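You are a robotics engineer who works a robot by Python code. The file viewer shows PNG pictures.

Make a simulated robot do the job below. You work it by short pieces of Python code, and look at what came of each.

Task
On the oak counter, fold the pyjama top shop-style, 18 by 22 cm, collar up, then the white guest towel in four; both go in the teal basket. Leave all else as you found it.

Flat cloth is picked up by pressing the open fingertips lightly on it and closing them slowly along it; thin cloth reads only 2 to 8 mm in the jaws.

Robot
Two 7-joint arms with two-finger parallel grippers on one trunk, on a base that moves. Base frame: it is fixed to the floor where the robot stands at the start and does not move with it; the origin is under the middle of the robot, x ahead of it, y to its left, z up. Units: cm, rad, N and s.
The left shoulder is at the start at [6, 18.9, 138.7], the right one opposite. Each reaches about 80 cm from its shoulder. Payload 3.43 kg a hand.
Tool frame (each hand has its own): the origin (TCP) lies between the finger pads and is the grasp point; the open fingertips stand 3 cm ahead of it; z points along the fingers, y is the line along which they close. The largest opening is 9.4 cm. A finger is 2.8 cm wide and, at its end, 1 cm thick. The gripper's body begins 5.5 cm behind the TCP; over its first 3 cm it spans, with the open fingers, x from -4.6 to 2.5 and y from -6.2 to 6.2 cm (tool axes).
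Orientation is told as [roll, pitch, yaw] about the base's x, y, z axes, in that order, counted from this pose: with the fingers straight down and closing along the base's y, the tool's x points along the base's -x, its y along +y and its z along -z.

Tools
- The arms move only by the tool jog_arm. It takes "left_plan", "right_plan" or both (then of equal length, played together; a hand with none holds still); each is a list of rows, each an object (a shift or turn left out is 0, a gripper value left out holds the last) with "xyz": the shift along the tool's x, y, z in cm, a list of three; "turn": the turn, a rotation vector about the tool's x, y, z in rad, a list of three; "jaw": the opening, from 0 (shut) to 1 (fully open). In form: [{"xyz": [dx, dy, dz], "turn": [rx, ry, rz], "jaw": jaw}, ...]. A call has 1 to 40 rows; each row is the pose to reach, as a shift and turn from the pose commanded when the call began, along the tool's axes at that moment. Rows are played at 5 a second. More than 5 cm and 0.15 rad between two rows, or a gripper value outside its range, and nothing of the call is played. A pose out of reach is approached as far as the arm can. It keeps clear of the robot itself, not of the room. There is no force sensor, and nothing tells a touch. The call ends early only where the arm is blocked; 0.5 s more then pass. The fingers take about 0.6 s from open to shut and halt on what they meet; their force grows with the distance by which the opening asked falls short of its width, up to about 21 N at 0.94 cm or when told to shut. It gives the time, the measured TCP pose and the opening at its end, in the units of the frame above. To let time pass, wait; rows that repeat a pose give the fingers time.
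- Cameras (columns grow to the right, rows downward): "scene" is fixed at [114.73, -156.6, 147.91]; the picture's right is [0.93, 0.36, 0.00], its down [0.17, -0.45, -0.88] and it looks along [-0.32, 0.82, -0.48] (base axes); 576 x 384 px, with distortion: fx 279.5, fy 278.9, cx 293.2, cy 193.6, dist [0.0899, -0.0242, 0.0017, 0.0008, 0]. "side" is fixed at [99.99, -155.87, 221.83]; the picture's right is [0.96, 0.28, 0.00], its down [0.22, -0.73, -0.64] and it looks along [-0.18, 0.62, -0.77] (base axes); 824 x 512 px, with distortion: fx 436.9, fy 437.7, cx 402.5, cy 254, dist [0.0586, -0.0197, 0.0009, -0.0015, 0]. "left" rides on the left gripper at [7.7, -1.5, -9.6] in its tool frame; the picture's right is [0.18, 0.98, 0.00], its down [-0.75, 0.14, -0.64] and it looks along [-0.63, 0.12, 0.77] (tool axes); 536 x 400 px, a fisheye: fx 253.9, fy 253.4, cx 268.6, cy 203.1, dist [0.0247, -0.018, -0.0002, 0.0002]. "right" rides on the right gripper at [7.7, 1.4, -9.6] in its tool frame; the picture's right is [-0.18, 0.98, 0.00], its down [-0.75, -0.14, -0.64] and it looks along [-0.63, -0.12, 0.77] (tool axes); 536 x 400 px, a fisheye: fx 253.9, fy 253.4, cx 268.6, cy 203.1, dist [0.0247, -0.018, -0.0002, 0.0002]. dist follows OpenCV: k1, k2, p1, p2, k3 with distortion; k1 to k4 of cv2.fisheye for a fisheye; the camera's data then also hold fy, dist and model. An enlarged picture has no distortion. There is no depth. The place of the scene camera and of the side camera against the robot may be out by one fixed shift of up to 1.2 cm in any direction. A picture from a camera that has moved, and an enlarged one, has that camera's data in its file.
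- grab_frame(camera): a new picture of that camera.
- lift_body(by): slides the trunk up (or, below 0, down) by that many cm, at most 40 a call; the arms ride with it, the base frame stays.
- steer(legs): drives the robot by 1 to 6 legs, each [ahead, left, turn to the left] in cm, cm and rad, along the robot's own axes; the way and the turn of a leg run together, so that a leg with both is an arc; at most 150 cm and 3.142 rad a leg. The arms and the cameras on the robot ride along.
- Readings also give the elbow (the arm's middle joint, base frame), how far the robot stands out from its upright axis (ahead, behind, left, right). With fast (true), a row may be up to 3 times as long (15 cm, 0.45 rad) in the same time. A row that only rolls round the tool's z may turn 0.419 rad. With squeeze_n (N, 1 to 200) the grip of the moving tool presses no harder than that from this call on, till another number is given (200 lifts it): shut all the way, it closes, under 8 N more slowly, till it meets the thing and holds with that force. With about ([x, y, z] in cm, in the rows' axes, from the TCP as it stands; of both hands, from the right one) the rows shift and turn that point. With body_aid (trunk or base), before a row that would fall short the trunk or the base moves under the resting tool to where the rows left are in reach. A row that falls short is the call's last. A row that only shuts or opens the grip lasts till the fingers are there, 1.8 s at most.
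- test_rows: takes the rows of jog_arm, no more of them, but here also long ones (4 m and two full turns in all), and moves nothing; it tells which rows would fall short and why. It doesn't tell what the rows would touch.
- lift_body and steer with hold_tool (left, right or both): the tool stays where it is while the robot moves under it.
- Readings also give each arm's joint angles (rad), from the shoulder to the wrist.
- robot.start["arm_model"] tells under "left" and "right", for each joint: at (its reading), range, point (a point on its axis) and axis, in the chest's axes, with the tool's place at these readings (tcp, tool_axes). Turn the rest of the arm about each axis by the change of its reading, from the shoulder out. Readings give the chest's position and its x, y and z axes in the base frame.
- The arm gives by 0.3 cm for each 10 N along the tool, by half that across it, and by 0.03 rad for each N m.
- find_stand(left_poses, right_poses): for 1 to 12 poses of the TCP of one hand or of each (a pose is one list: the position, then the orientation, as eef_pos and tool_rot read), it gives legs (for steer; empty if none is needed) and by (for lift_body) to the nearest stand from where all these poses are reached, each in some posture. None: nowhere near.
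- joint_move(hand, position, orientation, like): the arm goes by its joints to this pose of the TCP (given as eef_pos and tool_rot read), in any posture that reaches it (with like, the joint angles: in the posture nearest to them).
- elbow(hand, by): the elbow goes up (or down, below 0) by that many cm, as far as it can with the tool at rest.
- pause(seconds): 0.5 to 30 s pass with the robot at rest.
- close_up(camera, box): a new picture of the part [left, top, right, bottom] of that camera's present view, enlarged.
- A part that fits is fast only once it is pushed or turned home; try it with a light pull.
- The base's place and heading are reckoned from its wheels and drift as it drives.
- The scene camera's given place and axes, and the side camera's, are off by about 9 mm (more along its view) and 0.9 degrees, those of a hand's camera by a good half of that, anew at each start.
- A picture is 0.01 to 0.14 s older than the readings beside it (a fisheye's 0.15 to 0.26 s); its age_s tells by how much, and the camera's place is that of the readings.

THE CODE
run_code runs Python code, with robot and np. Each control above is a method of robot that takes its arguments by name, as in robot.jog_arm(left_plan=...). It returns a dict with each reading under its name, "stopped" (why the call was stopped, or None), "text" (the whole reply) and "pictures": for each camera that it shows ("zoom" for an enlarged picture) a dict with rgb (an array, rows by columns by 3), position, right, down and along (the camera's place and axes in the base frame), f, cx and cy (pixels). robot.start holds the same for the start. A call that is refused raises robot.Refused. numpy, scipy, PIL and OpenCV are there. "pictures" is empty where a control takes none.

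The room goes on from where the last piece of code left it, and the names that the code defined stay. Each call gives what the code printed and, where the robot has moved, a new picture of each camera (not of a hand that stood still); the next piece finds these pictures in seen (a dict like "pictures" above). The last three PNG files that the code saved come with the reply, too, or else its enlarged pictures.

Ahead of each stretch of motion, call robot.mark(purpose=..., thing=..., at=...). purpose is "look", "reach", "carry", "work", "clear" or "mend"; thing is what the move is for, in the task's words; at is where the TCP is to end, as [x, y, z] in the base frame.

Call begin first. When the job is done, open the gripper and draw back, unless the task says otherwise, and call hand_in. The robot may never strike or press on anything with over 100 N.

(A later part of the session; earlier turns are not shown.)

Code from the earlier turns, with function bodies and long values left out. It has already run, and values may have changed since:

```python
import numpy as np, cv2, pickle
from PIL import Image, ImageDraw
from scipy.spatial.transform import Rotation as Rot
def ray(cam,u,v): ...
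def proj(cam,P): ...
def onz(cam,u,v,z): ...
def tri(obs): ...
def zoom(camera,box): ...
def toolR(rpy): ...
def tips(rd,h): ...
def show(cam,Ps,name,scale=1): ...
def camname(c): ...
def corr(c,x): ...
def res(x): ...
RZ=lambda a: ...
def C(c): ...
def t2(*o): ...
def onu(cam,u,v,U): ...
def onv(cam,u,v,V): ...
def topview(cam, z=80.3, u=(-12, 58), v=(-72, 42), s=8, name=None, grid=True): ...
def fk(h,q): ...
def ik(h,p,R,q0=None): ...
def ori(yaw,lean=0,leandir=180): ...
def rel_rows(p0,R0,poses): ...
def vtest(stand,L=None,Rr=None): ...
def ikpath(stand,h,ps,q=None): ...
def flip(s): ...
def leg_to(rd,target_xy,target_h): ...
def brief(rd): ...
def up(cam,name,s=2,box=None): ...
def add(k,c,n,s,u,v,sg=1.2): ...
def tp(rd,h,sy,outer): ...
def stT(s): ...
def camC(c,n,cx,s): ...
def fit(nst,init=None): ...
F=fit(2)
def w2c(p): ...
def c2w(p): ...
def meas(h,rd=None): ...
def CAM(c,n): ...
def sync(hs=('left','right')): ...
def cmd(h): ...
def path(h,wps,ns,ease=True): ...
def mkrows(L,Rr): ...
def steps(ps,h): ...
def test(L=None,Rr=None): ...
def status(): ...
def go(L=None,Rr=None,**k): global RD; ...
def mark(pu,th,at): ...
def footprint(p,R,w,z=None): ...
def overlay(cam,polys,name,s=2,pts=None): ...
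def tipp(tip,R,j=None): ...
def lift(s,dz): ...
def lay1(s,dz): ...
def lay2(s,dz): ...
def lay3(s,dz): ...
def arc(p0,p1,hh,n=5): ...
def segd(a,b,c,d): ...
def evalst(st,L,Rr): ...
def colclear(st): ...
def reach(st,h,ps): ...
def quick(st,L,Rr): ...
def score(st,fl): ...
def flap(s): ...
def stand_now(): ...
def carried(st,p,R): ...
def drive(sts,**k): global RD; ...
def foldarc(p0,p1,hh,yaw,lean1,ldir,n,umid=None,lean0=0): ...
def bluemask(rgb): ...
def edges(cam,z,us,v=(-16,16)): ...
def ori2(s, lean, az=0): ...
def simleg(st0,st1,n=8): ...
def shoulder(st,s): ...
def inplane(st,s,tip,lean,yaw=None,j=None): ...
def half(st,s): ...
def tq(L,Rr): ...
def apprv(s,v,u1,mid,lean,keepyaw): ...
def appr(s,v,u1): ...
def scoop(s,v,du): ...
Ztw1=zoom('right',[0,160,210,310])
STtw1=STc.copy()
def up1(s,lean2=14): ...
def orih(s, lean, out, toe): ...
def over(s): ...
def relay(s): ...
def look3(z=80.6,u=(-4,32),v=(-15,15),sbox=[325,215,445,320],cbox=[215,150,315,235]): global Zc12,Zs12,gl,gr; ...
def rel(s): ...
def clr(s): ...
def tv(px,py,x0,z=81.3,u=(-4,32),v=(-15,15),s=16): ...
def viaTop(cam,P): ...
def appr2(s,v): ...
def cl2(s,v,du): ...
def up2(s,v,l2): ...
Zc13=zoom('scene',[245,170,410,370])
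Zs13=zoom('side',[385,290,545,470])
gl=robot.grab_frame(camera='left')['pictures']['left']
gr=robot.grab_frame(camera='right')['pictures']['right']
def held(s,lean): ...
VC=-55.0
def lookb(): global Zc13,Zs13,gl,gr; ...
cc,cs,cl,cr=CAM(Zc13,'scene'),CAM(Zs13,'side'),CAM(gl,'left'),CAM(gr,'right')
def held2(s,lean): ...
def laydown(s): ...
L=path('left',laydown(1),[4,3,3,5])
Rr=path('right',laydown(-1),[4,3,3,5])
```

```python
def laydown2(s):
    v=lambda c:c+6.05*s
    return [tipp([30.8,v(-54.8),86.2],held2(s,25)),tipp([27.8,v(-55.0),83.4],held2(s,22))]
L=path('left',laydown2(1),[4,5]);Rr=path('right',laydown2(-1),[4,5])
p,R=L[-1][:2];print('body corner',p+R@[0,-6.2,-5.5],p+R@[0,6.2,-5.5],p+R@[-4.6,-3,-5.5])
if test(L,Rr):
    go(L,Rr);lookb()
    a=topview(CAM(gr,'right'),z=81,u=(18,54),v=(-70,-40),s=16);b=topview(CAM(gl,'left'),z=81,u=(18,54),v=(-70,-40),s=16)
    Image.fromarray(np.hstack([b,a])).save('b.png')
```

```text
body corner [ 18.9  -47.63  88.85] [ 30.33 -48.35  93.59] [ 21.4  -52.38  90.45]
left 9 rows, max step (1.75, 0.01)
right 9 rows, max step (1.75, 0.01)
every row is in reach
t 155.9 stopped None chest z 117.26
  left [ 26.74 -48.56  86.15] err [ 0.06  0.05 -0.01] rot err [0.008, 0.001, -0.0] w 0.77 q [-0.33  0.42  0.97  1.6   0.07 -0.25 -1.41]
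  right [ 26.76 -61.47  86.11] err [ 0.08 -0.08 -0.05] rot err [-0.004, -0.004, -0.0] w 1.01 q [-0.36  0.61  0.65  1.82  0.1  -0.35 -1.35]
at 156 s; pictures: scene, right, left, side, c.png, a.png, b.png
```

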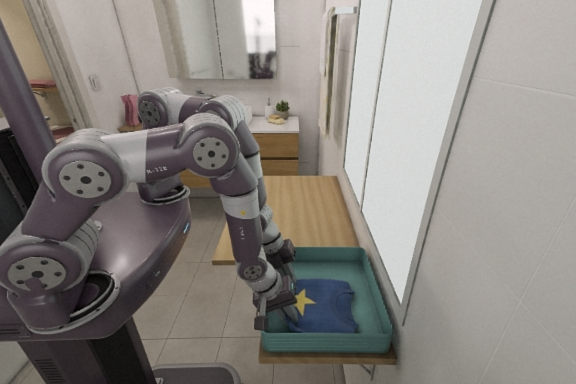

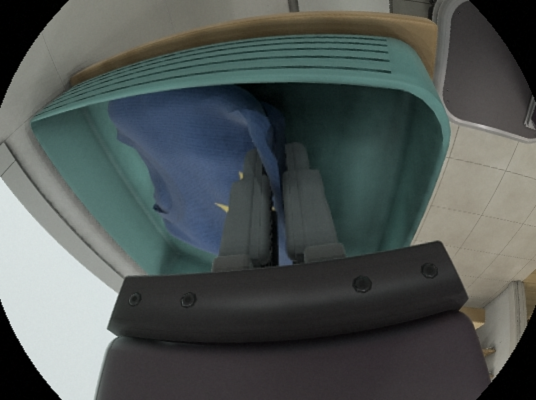

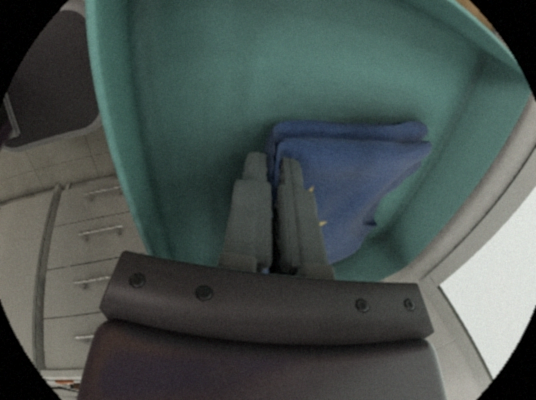

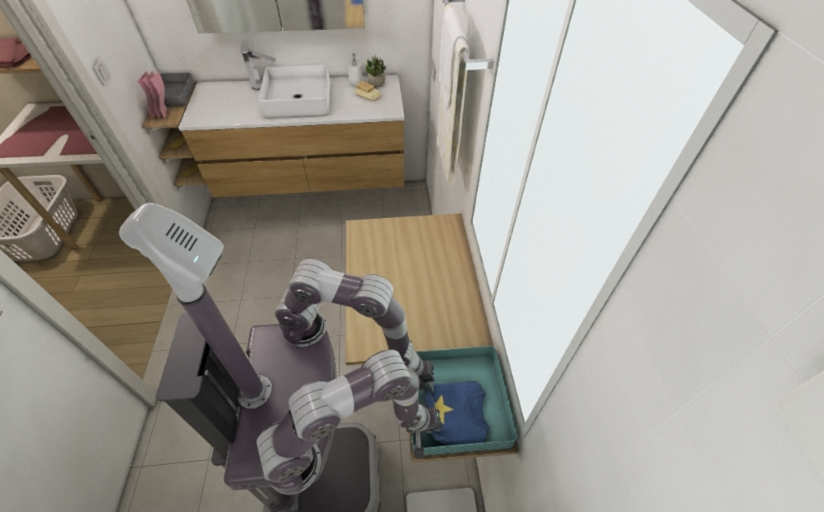

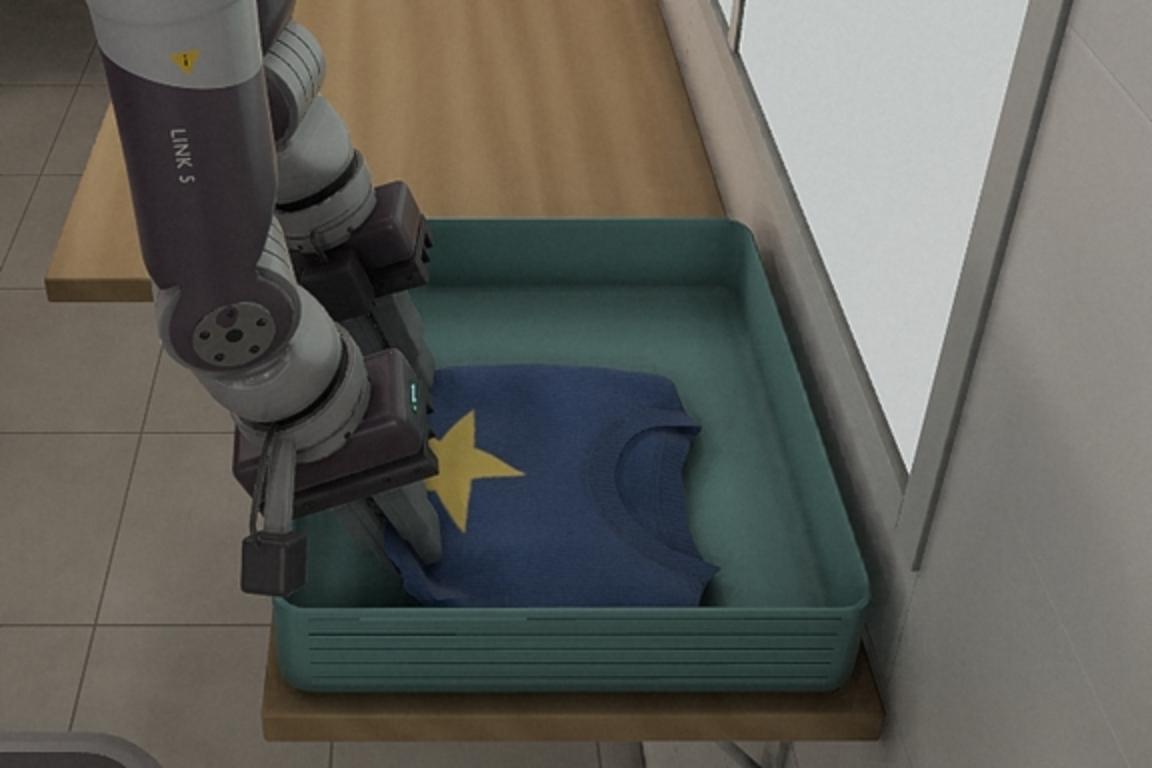

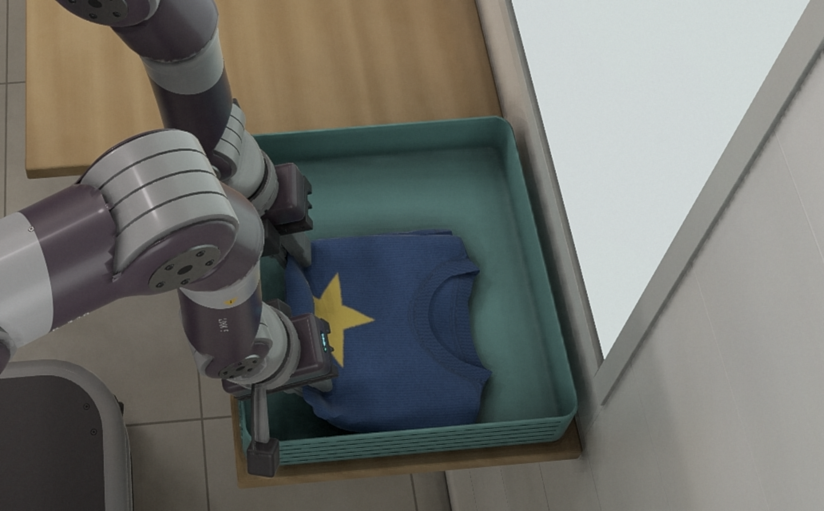

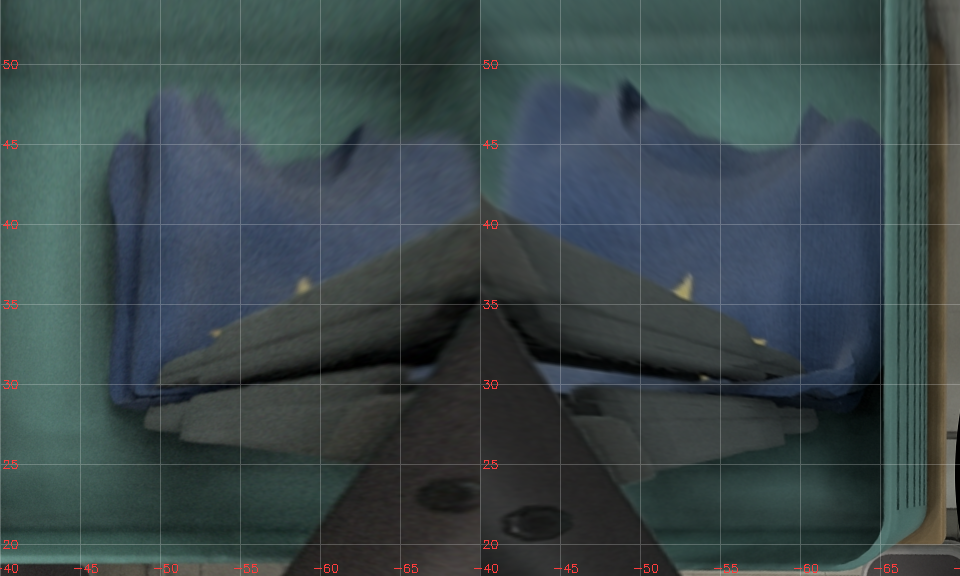

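```python
def rel2(s):
    v=-55.0+6.05*s
    return [tipp([27.7,v,83.2],held2(s,21),0.5),tipp([26.6,v,86.5],held2(s,19),0.52),tipp([26.6,v+1.5*s,92.5],held2(s,14),0.55)]
L=path('left',rel2(1),[4,4,4]);Rr=path('right',rel2(-1),[4,4,4])
if test(L,Rr):
    mark('clear','pyjama top',L[-1][0]);go(L,Rr);lookb()
    a=topview(CAM(gr,'right'),z=81.3,u=(18,54),v=(-70,-40),s=16);b=topview(CAM(gl,'left'),z=81.3,u=(18,54),v=(-70,-40),s=16)
    Image.fromarray(np.hstack([b,a])).save('b.png')
```

```text
left 12 rows, max step (1.91, 0.022)
right 12 rows, max step (1.91, 0.022)
every row is in reach
t 159.4 stopped None chest z 117.26
  left [ 26.01 -47.13  95.38] err [ 0.14 -0.03 -0.01] rot err [0.009, -0.0, 0.005] w 5.18 q [-0.27  0.69 -0.09  2.31 -0.94 -0.05 -0.45]
  right [ 26.01 -63.01  95.33] err [ 0.14 -0.11 -0.06] rot err [-0.004, -0.003, -0.001] w 5.21 q [-0.29  0.7  -0.1   2.31 -0.78 -0.06 -0.55]
at 159 s; pictures: scene, right, left, side, c.png, a.png, b.png
```

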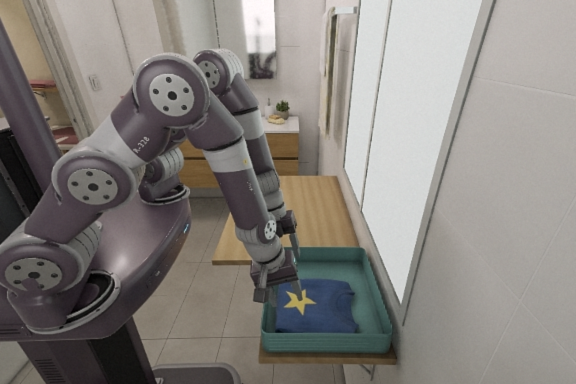

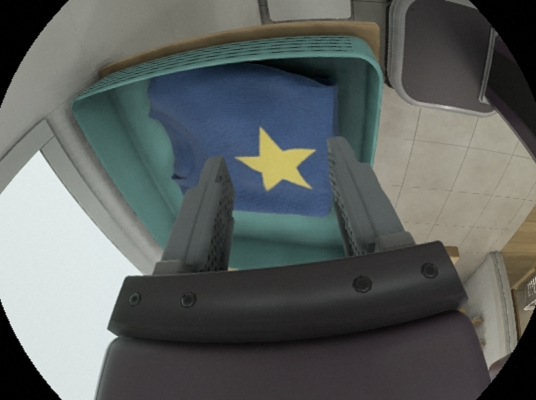

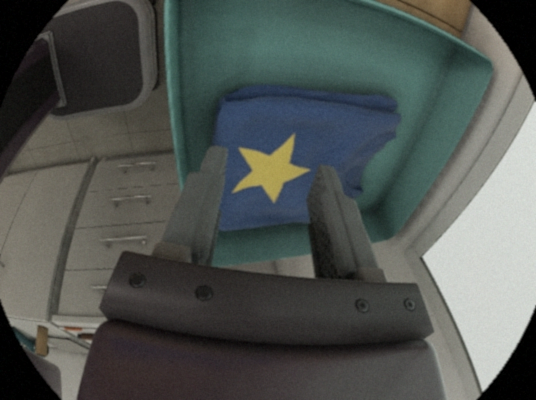

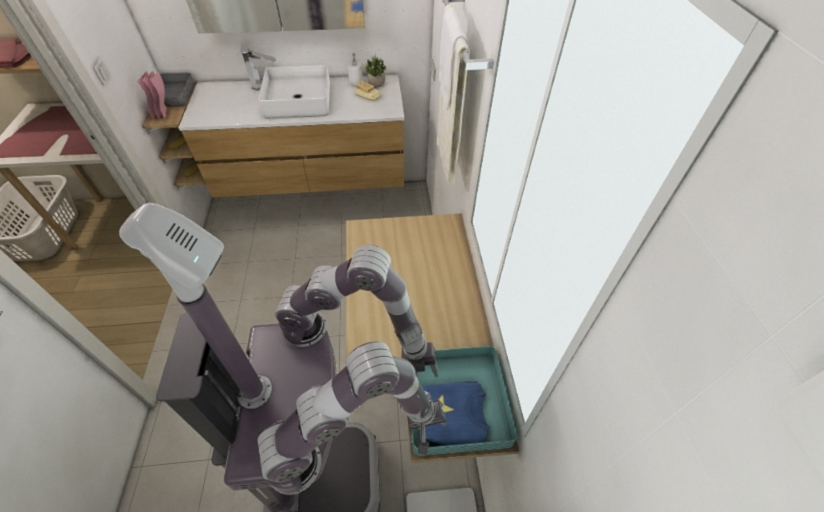

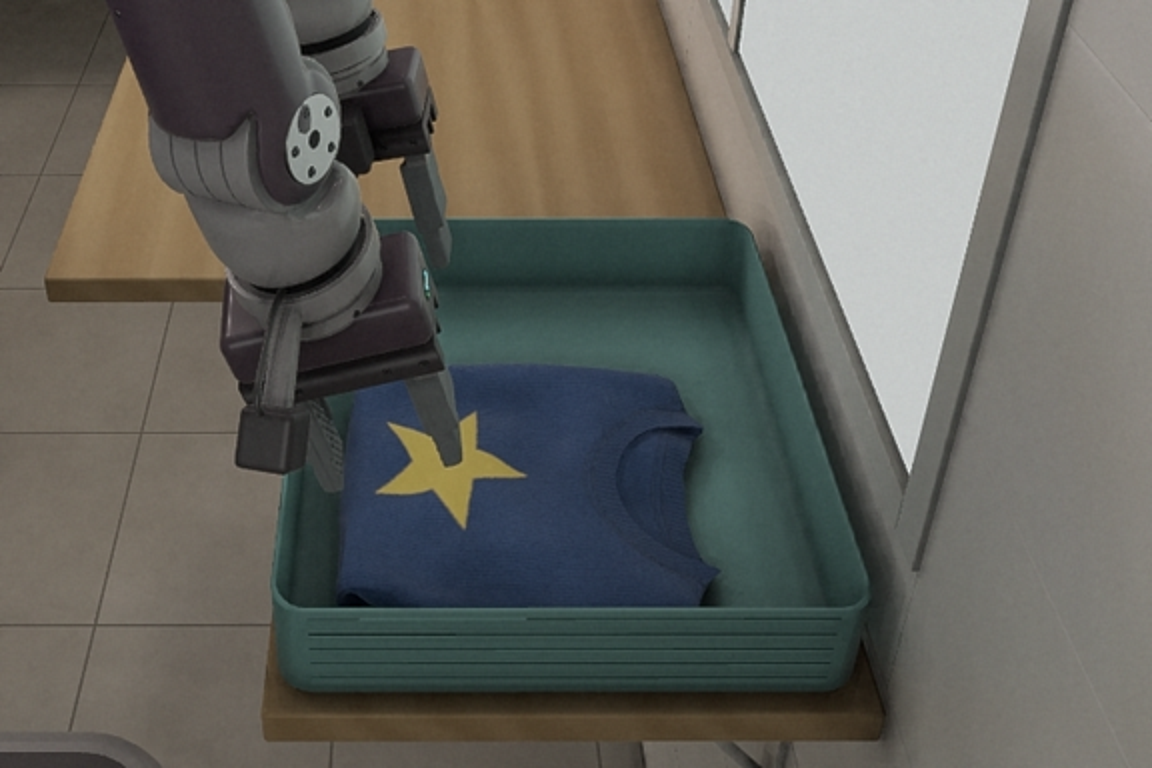

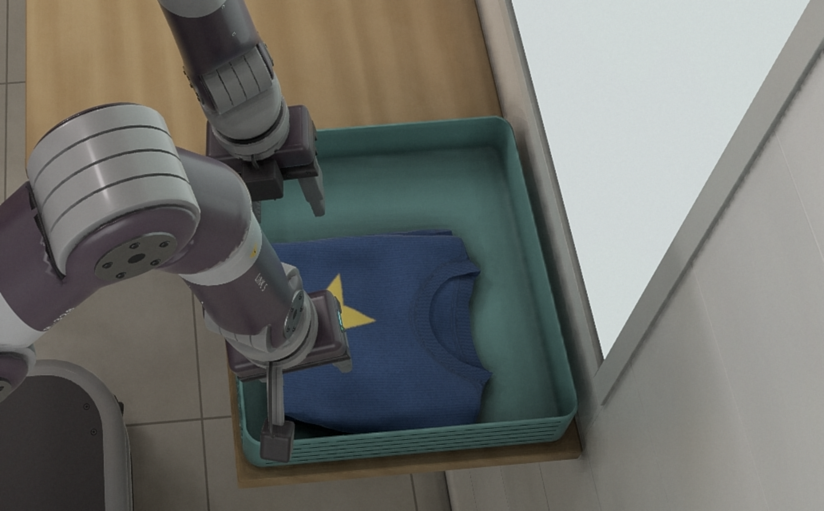

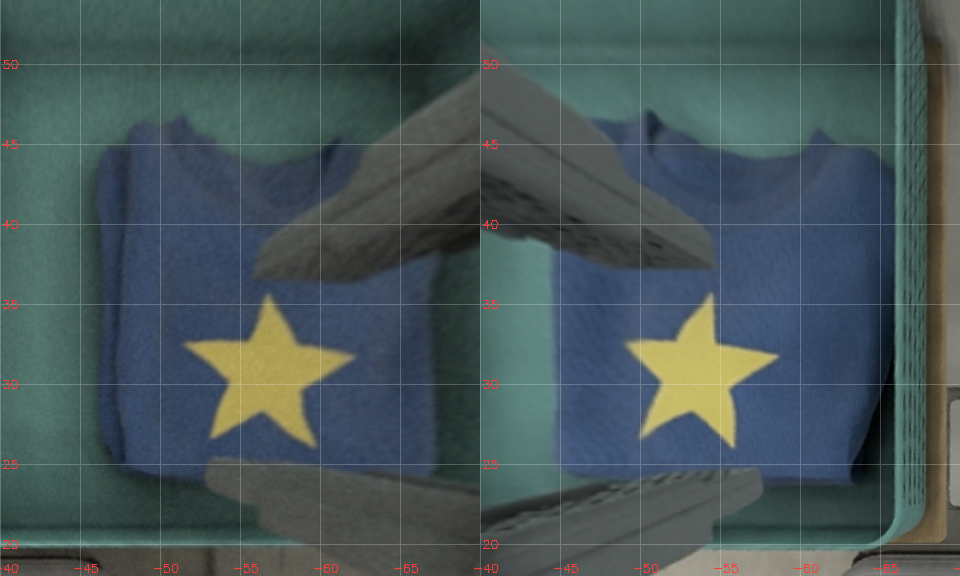

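```python
Zc14=zoom('scene',[270,265,375,345]);Zs14=zoom('side',[420,370,505,455]);Zr14=zoom('right',[120,40,360,230]);Zl14=zoom('left',[190,70,420,250])
Image.fromarray(Zc14['rgb']).resize((1152,768),Image.BICUBIC).save('c.png');Image.fromarray(Zs14['rgb']).save('a.png')
Image.fromarray((np.hstack([Zl14['rgb'],Zr14['rgb']])*1.0*1.5).clip(0,255).astype(np.uint8)).resize((1608,804),Image.BICUBIC).save('b.png')
```

```text
at 159 s; pictures: c.png, a.png, b.png
```

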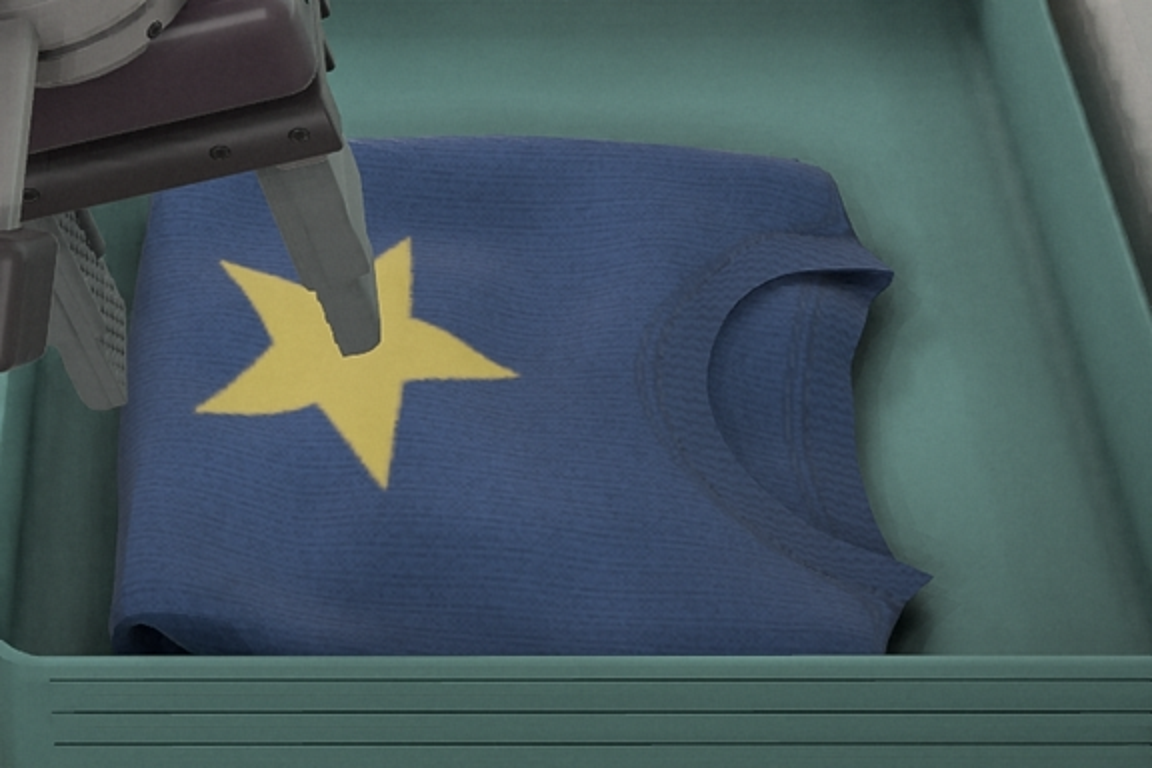

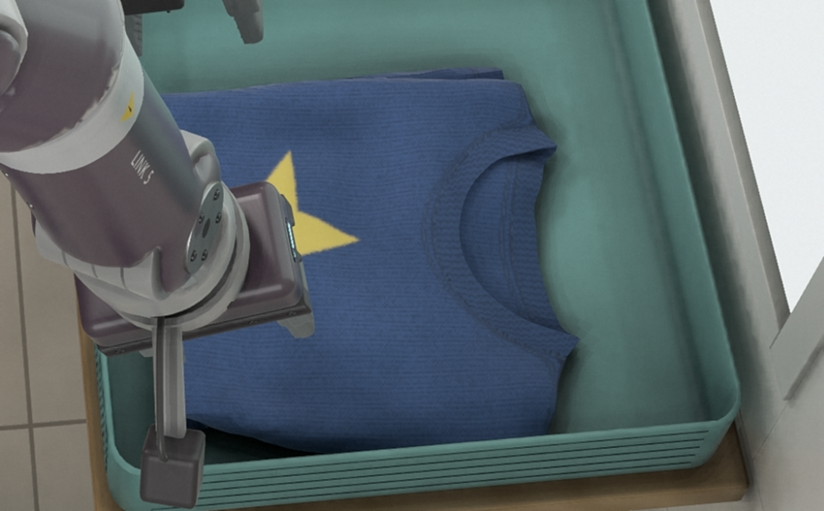

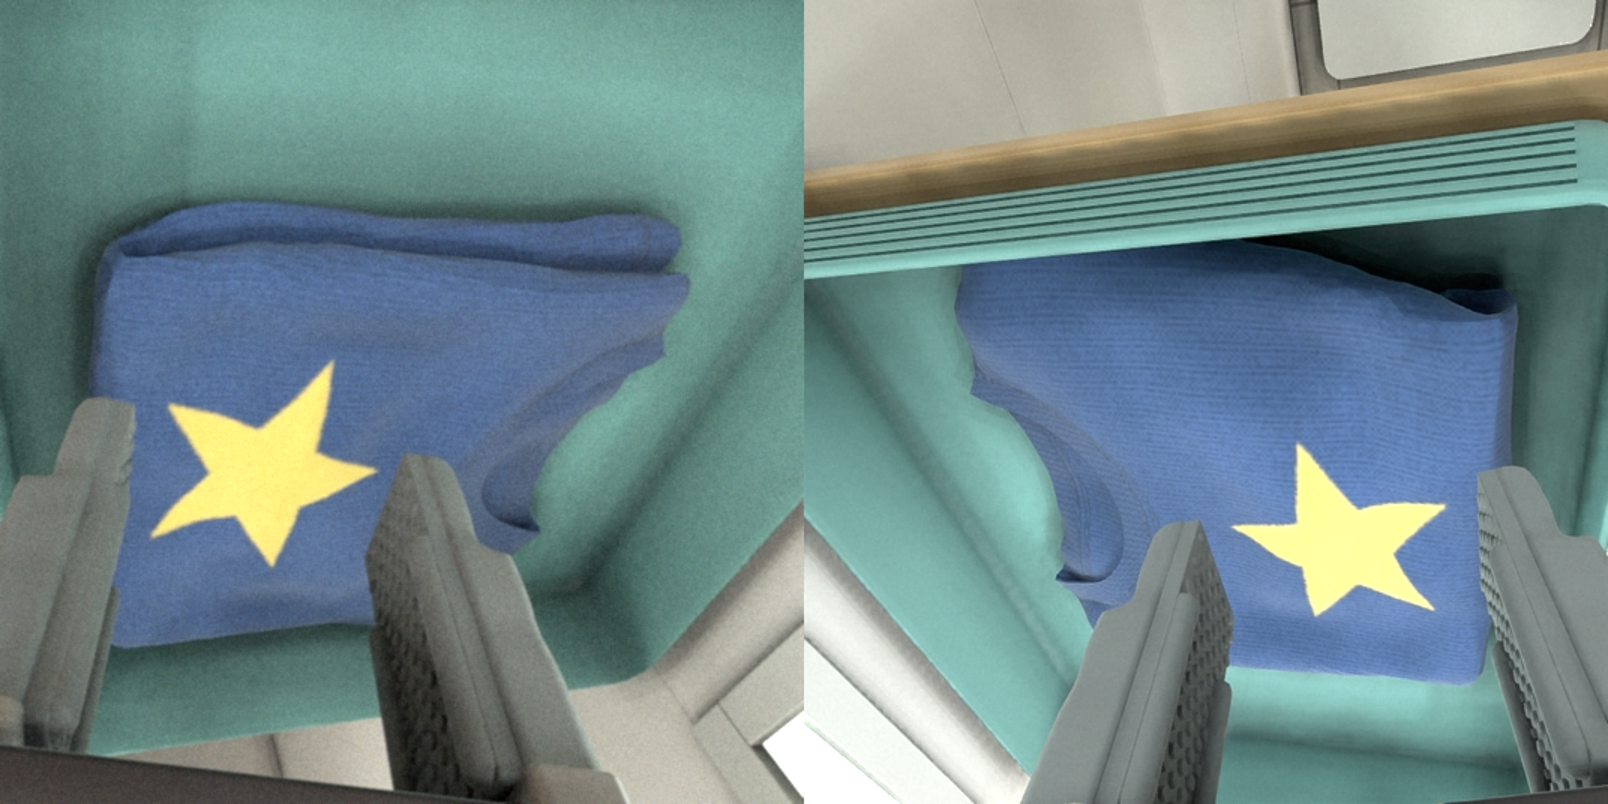

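```python
def wallview(cam,U=43,v=(15,75),z=(95,165),s=12,name=None):
    Zs_=np.arange(z[1],z[0],-1/s);V=np.arange(v[1],v[0],-1/s);VV,ZZ=np.meshgrid(V,Zs_)
    P=np.stack([np.full(VV.size,U),VV.ravel(),ZZ.ravel()],1);px=proj(cam,P).reshape(len(Zs_),len(V),2).astype(np.float32)
    im=cv2.remap(np.ascontiguousarray(cam['rgb']),px[...,0],px[...,1],cv2.INTER_CUBIC);ov=im.copy()
    for a in range(int(np.ceil(z[0]/5))*5,int(z[1])+1,5): y=int((z[1]-a)*s);cv2.line(ov,(0,y),(im.shape[1],y),(0,0,255),1)
    for a in range(int(np.ceil(v[0]/5))*5,int(v[1])+1,5): x=int((v[1]-a)*s);cv2.line(ov,(x,0),(x,im.shape[0]),(0,0,255),1)
    im=cv2.addWeighted(im,0.85,ov,0.15,0)
    for a in range(int(np.ceil(z[0]/5))*5,int(z[1])+1,5): cv2.putText(im,str(a),(2,int((z[1]-a)*s)+4),0,0.4,(255,0,0),1)
    for a in range(int(np.ceil(v[0]/5))*5,int(v[1])+1,5): cv2.putText(im,str(a),(int((v[1]-a)*s)-8,im.shape[0]-4),0,0.4,(255,0,0),1)
    if name: Image.fromarray(im).save(name)
    return im
wallview(camC(Ztw1,'right',F['cx']['right'],STtw1),name='a.png')
Zs_t2=zoom('side',[425,0,500,70]);Zs_t3=zoom('side',[420,55,490,125]);Zc_t2=zoom('scene',[310,45,350,90])
Image.fromarray(np.hstack([Zs_t2['rgb'][:511,150:650],Zs_t3['rgb'][:511,150:650]])).save('b.png')
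Image.fromarray(Zc_t2['rgb']).resize((1152,768),Image.BICUBIC).save('c.png')
```

```text
at 159 s; pictures: a.png, b.png, c.png
```

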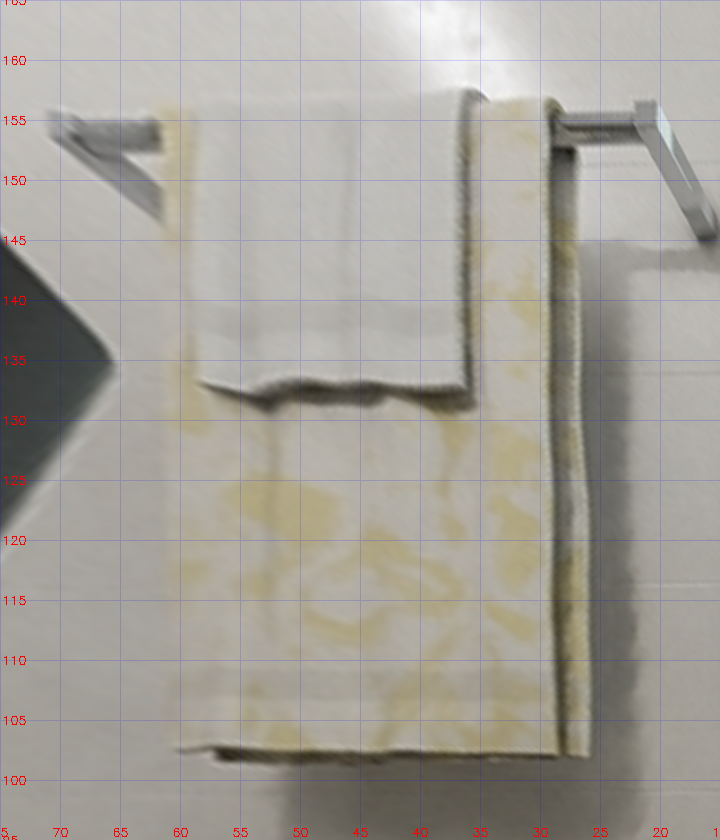

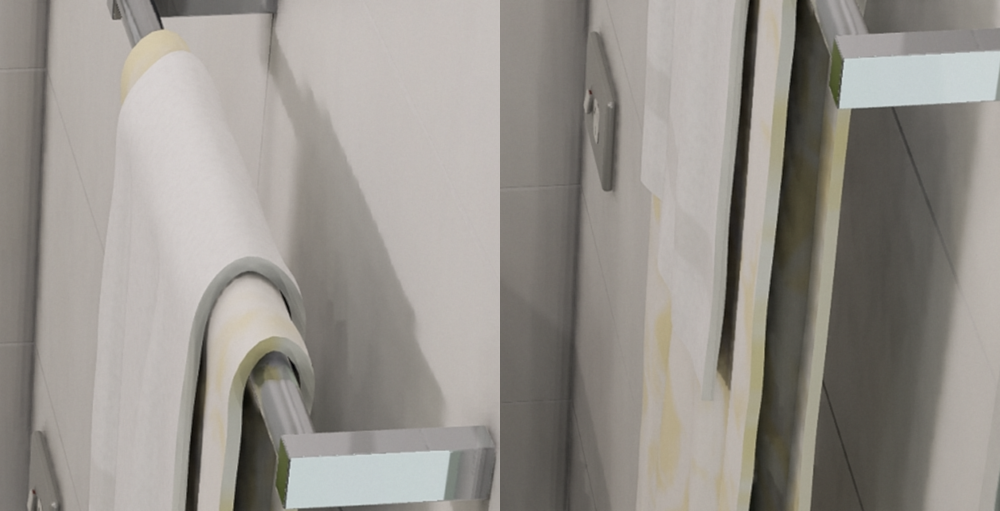

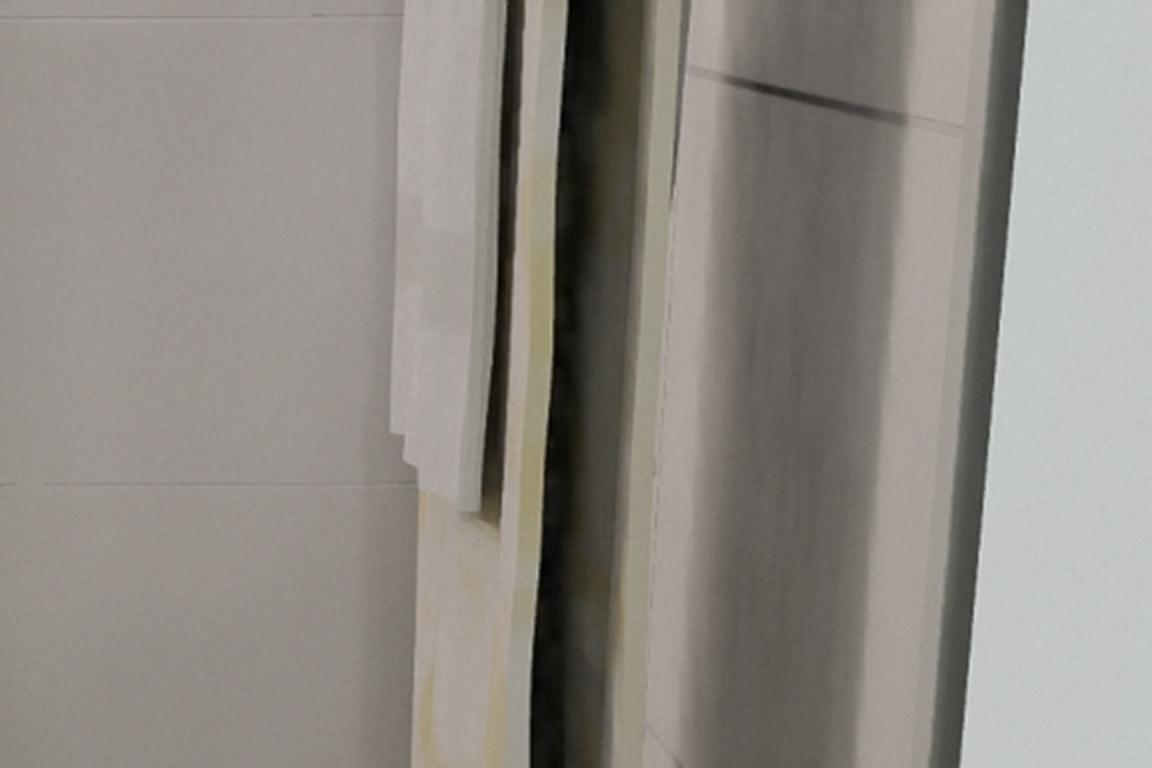

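```python
sync()
oL=ori(-90)
L=path('left',[tipp([32.5,-44.3,88],oL,0.95),tipp([34.5,-43.6,81.0],oL,1.0)],[5,5])
L2=[tipp([34.5,v,80.95],oL,1.0) for v in np.linspace(-44.0,-47.7,7)]
if test(L+L2,None):
    mark('mend','pyjama top',L2[-1][0]);go(L+L2,None,squeeze_n=200)
    lookb()
    a=topview(CAM(gr,'right'),z=81.5,u=(18,54),v=(-70,-40),s=16);b=topview(CAM(gl,'left'),z=81.0,u=(18,54),v=(-70,-40),s=16)
    Image.fromarray(np.hstack([b,a])).save('b.png')
```

```text
left 17 rows, max step (2.01, 0.057)
left hand would fall short: row 2, 3, 4, 5, 6, 7, 8, 9, 10, 11, 12, 13, 14, 15, 16, 17 (row 2: joint 5 at its end (1 is at the shoulder); short by 0.5 cm and 0.017 rad; another posture of the arm reaches the last pose; with body_aid the robot looks for a place from which the rows are in reach)
at 159 s; pictures: scene, side
```

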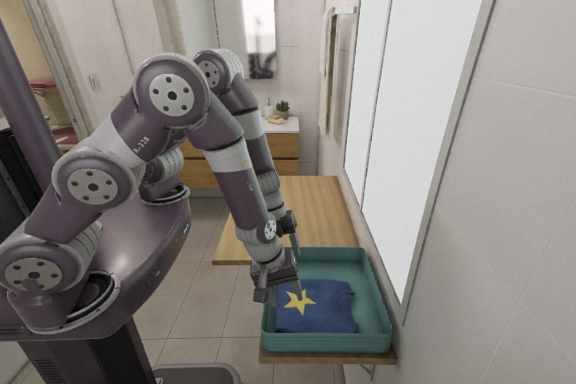

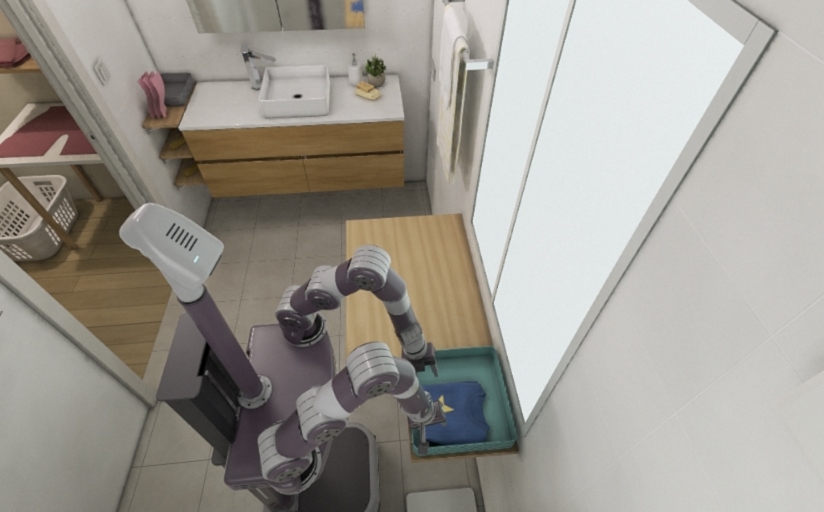

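```python
st=stand_now();best=None
for l0,w0 in((14,[27,-46.8,92]),(12,[27.5,-46.5,91.5]),(17,[27,-47,92]),(8,[28,-46.5,91.5])):
  for n0 in(1,2):
    for yw in(None,-90):
        L=path('left',[inplane(st,1,w0,l0,yw,0.65),tipp([32.8,-44.3,87.5],oL,0.95),tipp([34.5,-43.6,81.0],oL,1.0)],[n0,4,5])
        t=tq(L+L2,None);sp=steps(L,'left');print(l0,n0,yw,sp,t[:90])
        if 'every' in t and sp[1]<0.15 and best is None: best=L
if best:
    mark('mend','pyjama top',L2[-1][0]);go(best+L2,None,squeeze_n=200)
    lookb()
    a=topview(CAM(gr,'right'),z=81.5,u=(18,54),v=(-70,-40),s=16);b=topview(CAM(gl,'left'),z=81.0,u=(18,54),v=(-70,-40),s=16)
    Image.fromarray(np.hstack([b,a])).save('b.png')
```

```text
14 1 None (2.49, 0.196) every row is in reach
14 1 -90 (2.49, 0.093) every row is in reach
14 2 None (2.59, 0.098) every row is in reach
14 2 -90 (2.59, 0.061) every row is in reach
12 1 None (2.1, 0.193) left hand would fall short: row 2, 3, 4, 5, 6, 7, 8, 9, 10, 11, 12, 13, 14, 15, 16, 17 (ro
12 1 -90 (2.1, 0.108) left hand would fall short: row 2, 3, 4, 5, 6, 7, 8, 9, 10, 11, 12, 13, 14, 15, 16, 17 (ro
12 2 None (2.17, 0.097) left hand would fall short: row 2, 3, 4, 5, 6, 7, 8, 9, 10, 11, 12, 13, 14, 15, 16, 17, 18
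12 2 -90 (2.17, 0.054) left hand would fall short: row 3, 4, 5, 6, 7, 8, 9, 10, 11, 12, 13, 14, 15, 16, 17, 18 (r
17 1 None (2.59, 0.203) every row is in reach
17 1 -90 (2.59, 0.094) every row is in reach
17 2 None (2.67, 0.101) every row is in reach
17 2 -90 (2.67, 0.074) every row is in reach
8 1 None (1.97, 0.22) left hand would fall short: row 1, 2, 3, 4, 5, 6, 7, 8, 9, 10, 11, 12, 13, 14, 15, 16, 17 
8 1 -90 (1.97, 0.157) left hand would fall short: row 1, 2, 3, 4, 5, 6, 7, 8, 9, 10, 11, 12, 13, 14, 15, 16, 17 
8 2 None (1.94, 0.11) left hand would fall short: row 2, 3, 4, 5, 6, 7, 8, 9, 10, 11, 12, 13, 14, 15, 16, 17, 18
8 2 -90 (1.94, 0.079) left hand would fall short: row 2, 3, 4, 5, 6, 7, 8, 9, 10, 11, 12, 13, 14, 15, 16, 17, 18
t 164.0 stopped None chest z 117.67
  left [ 34.42 -47.73  83.93] err [-0.08 -0.03 -0.02] rot err [-0.005, 0.004, -0.004] w 9.24 q [-0.25  1.26 -0.23  1.66  0.01  0.44 -1.34]
  right [ 26.02 -63.02  95.38] err [ 0.01 -0.01  0.05] rot err [0.002, 0.0, -0.0] w 5.21 q [-0.29  0.67 -0.03  2.28 -0.69 -0.06 -0.64]
at 164 s; pictures: scene, left, side, c.png, a.png, b.png
```

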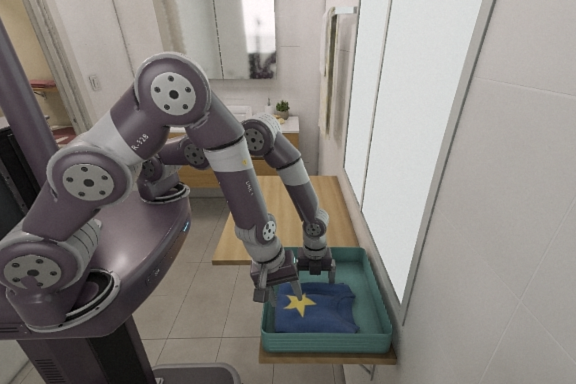

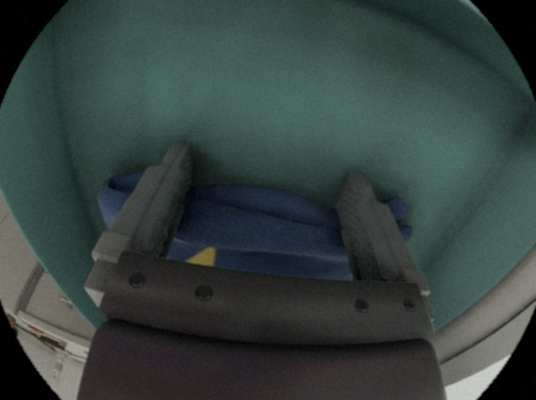

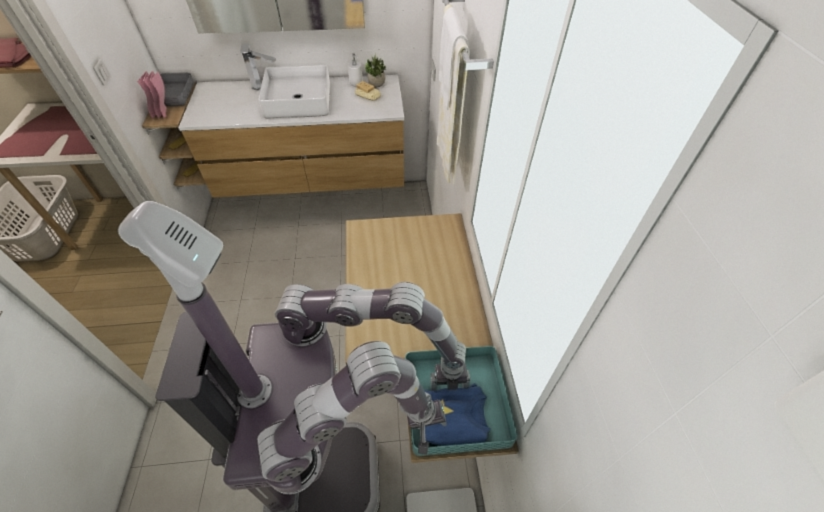

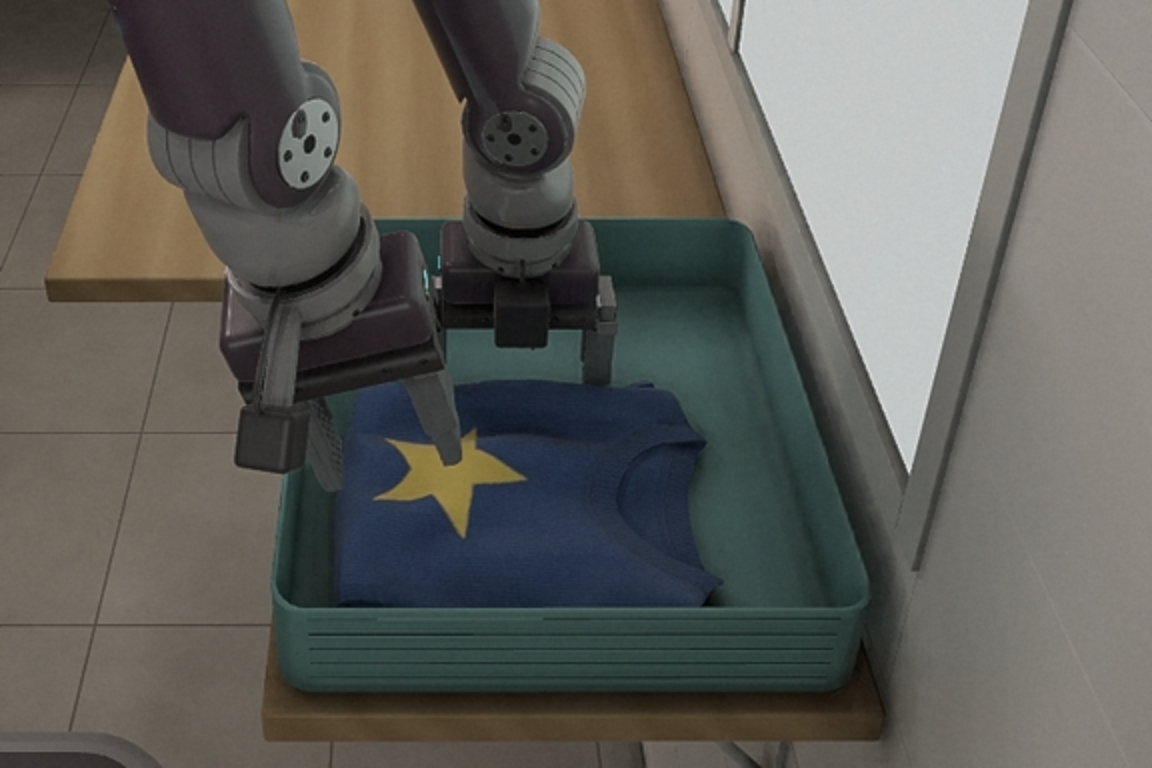

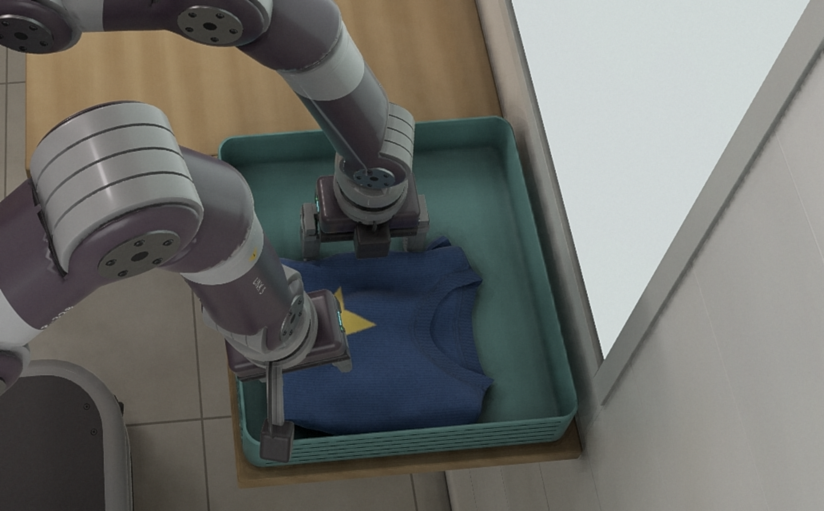

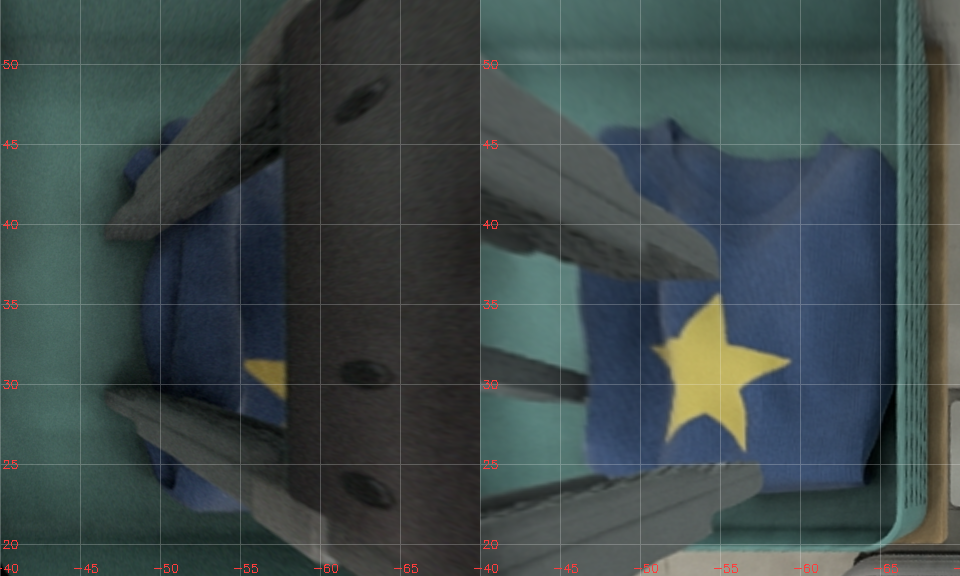

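```python
L=path('left',[tipp([34.5,-45.3,81.6],oL,1.0),tipp([35,-43,94],oL,0.8)],[3,6])
if test(L,None):
    mark('clear','pyjama top',L[-1][0]);go(L,None)
    Zc14=zoom('scene',[270,265,375,345]);Zs14=zoom('side',[420,370,505,455])
    gl=robot.grab_frame(camera='left')['pictures']['left'];gr=robot.grab_frame(camera='right')['pictures']['right']
    Image.fromarray(Zc14['rgb']).resize((1152,768),Image.BICUBIC).save('c.png');Image.fromarray(Zs14['rgb']).save('a.png')
    a=topview(CAM(gr,'right'),z=81.5,u=(18,54),v=(-70,-40),s=16);b=topview(CAM(gl,'left'),z=81.0,u=(18,54),v=(-70,-40),s=16);c=topview(CAM(Zs14,'side'),z=82,u=(18,54),v=(-70,-40),s=16)
    Image.fromarray(np.hstack([b,a,c])).save('b.png')
```

```text
left 9 rows, max step (2.77, 0.0)
every row is in reach
t 166.2 stopped None chest z 117.67
  left [ 34.91 -42.93  96.96] err [-0.09  0.07 -0.04] rot err [-0.003, 0.002, -0.002] w 7.56 q [-0.14  0.95 -0.26  1.8   0.01  0.65 -1.44]
  right [ 26.   -63.01  95.37] err [-0.01  0.    0.04] rot err [0.002, 0.0, -0.0] w 5.21 q [-0.29  0.67 -0.03  2.28 -0.69 -0.06 -0.64]
at 166 s; pictures: scene, left, side, c.png, a.png, b.png
```

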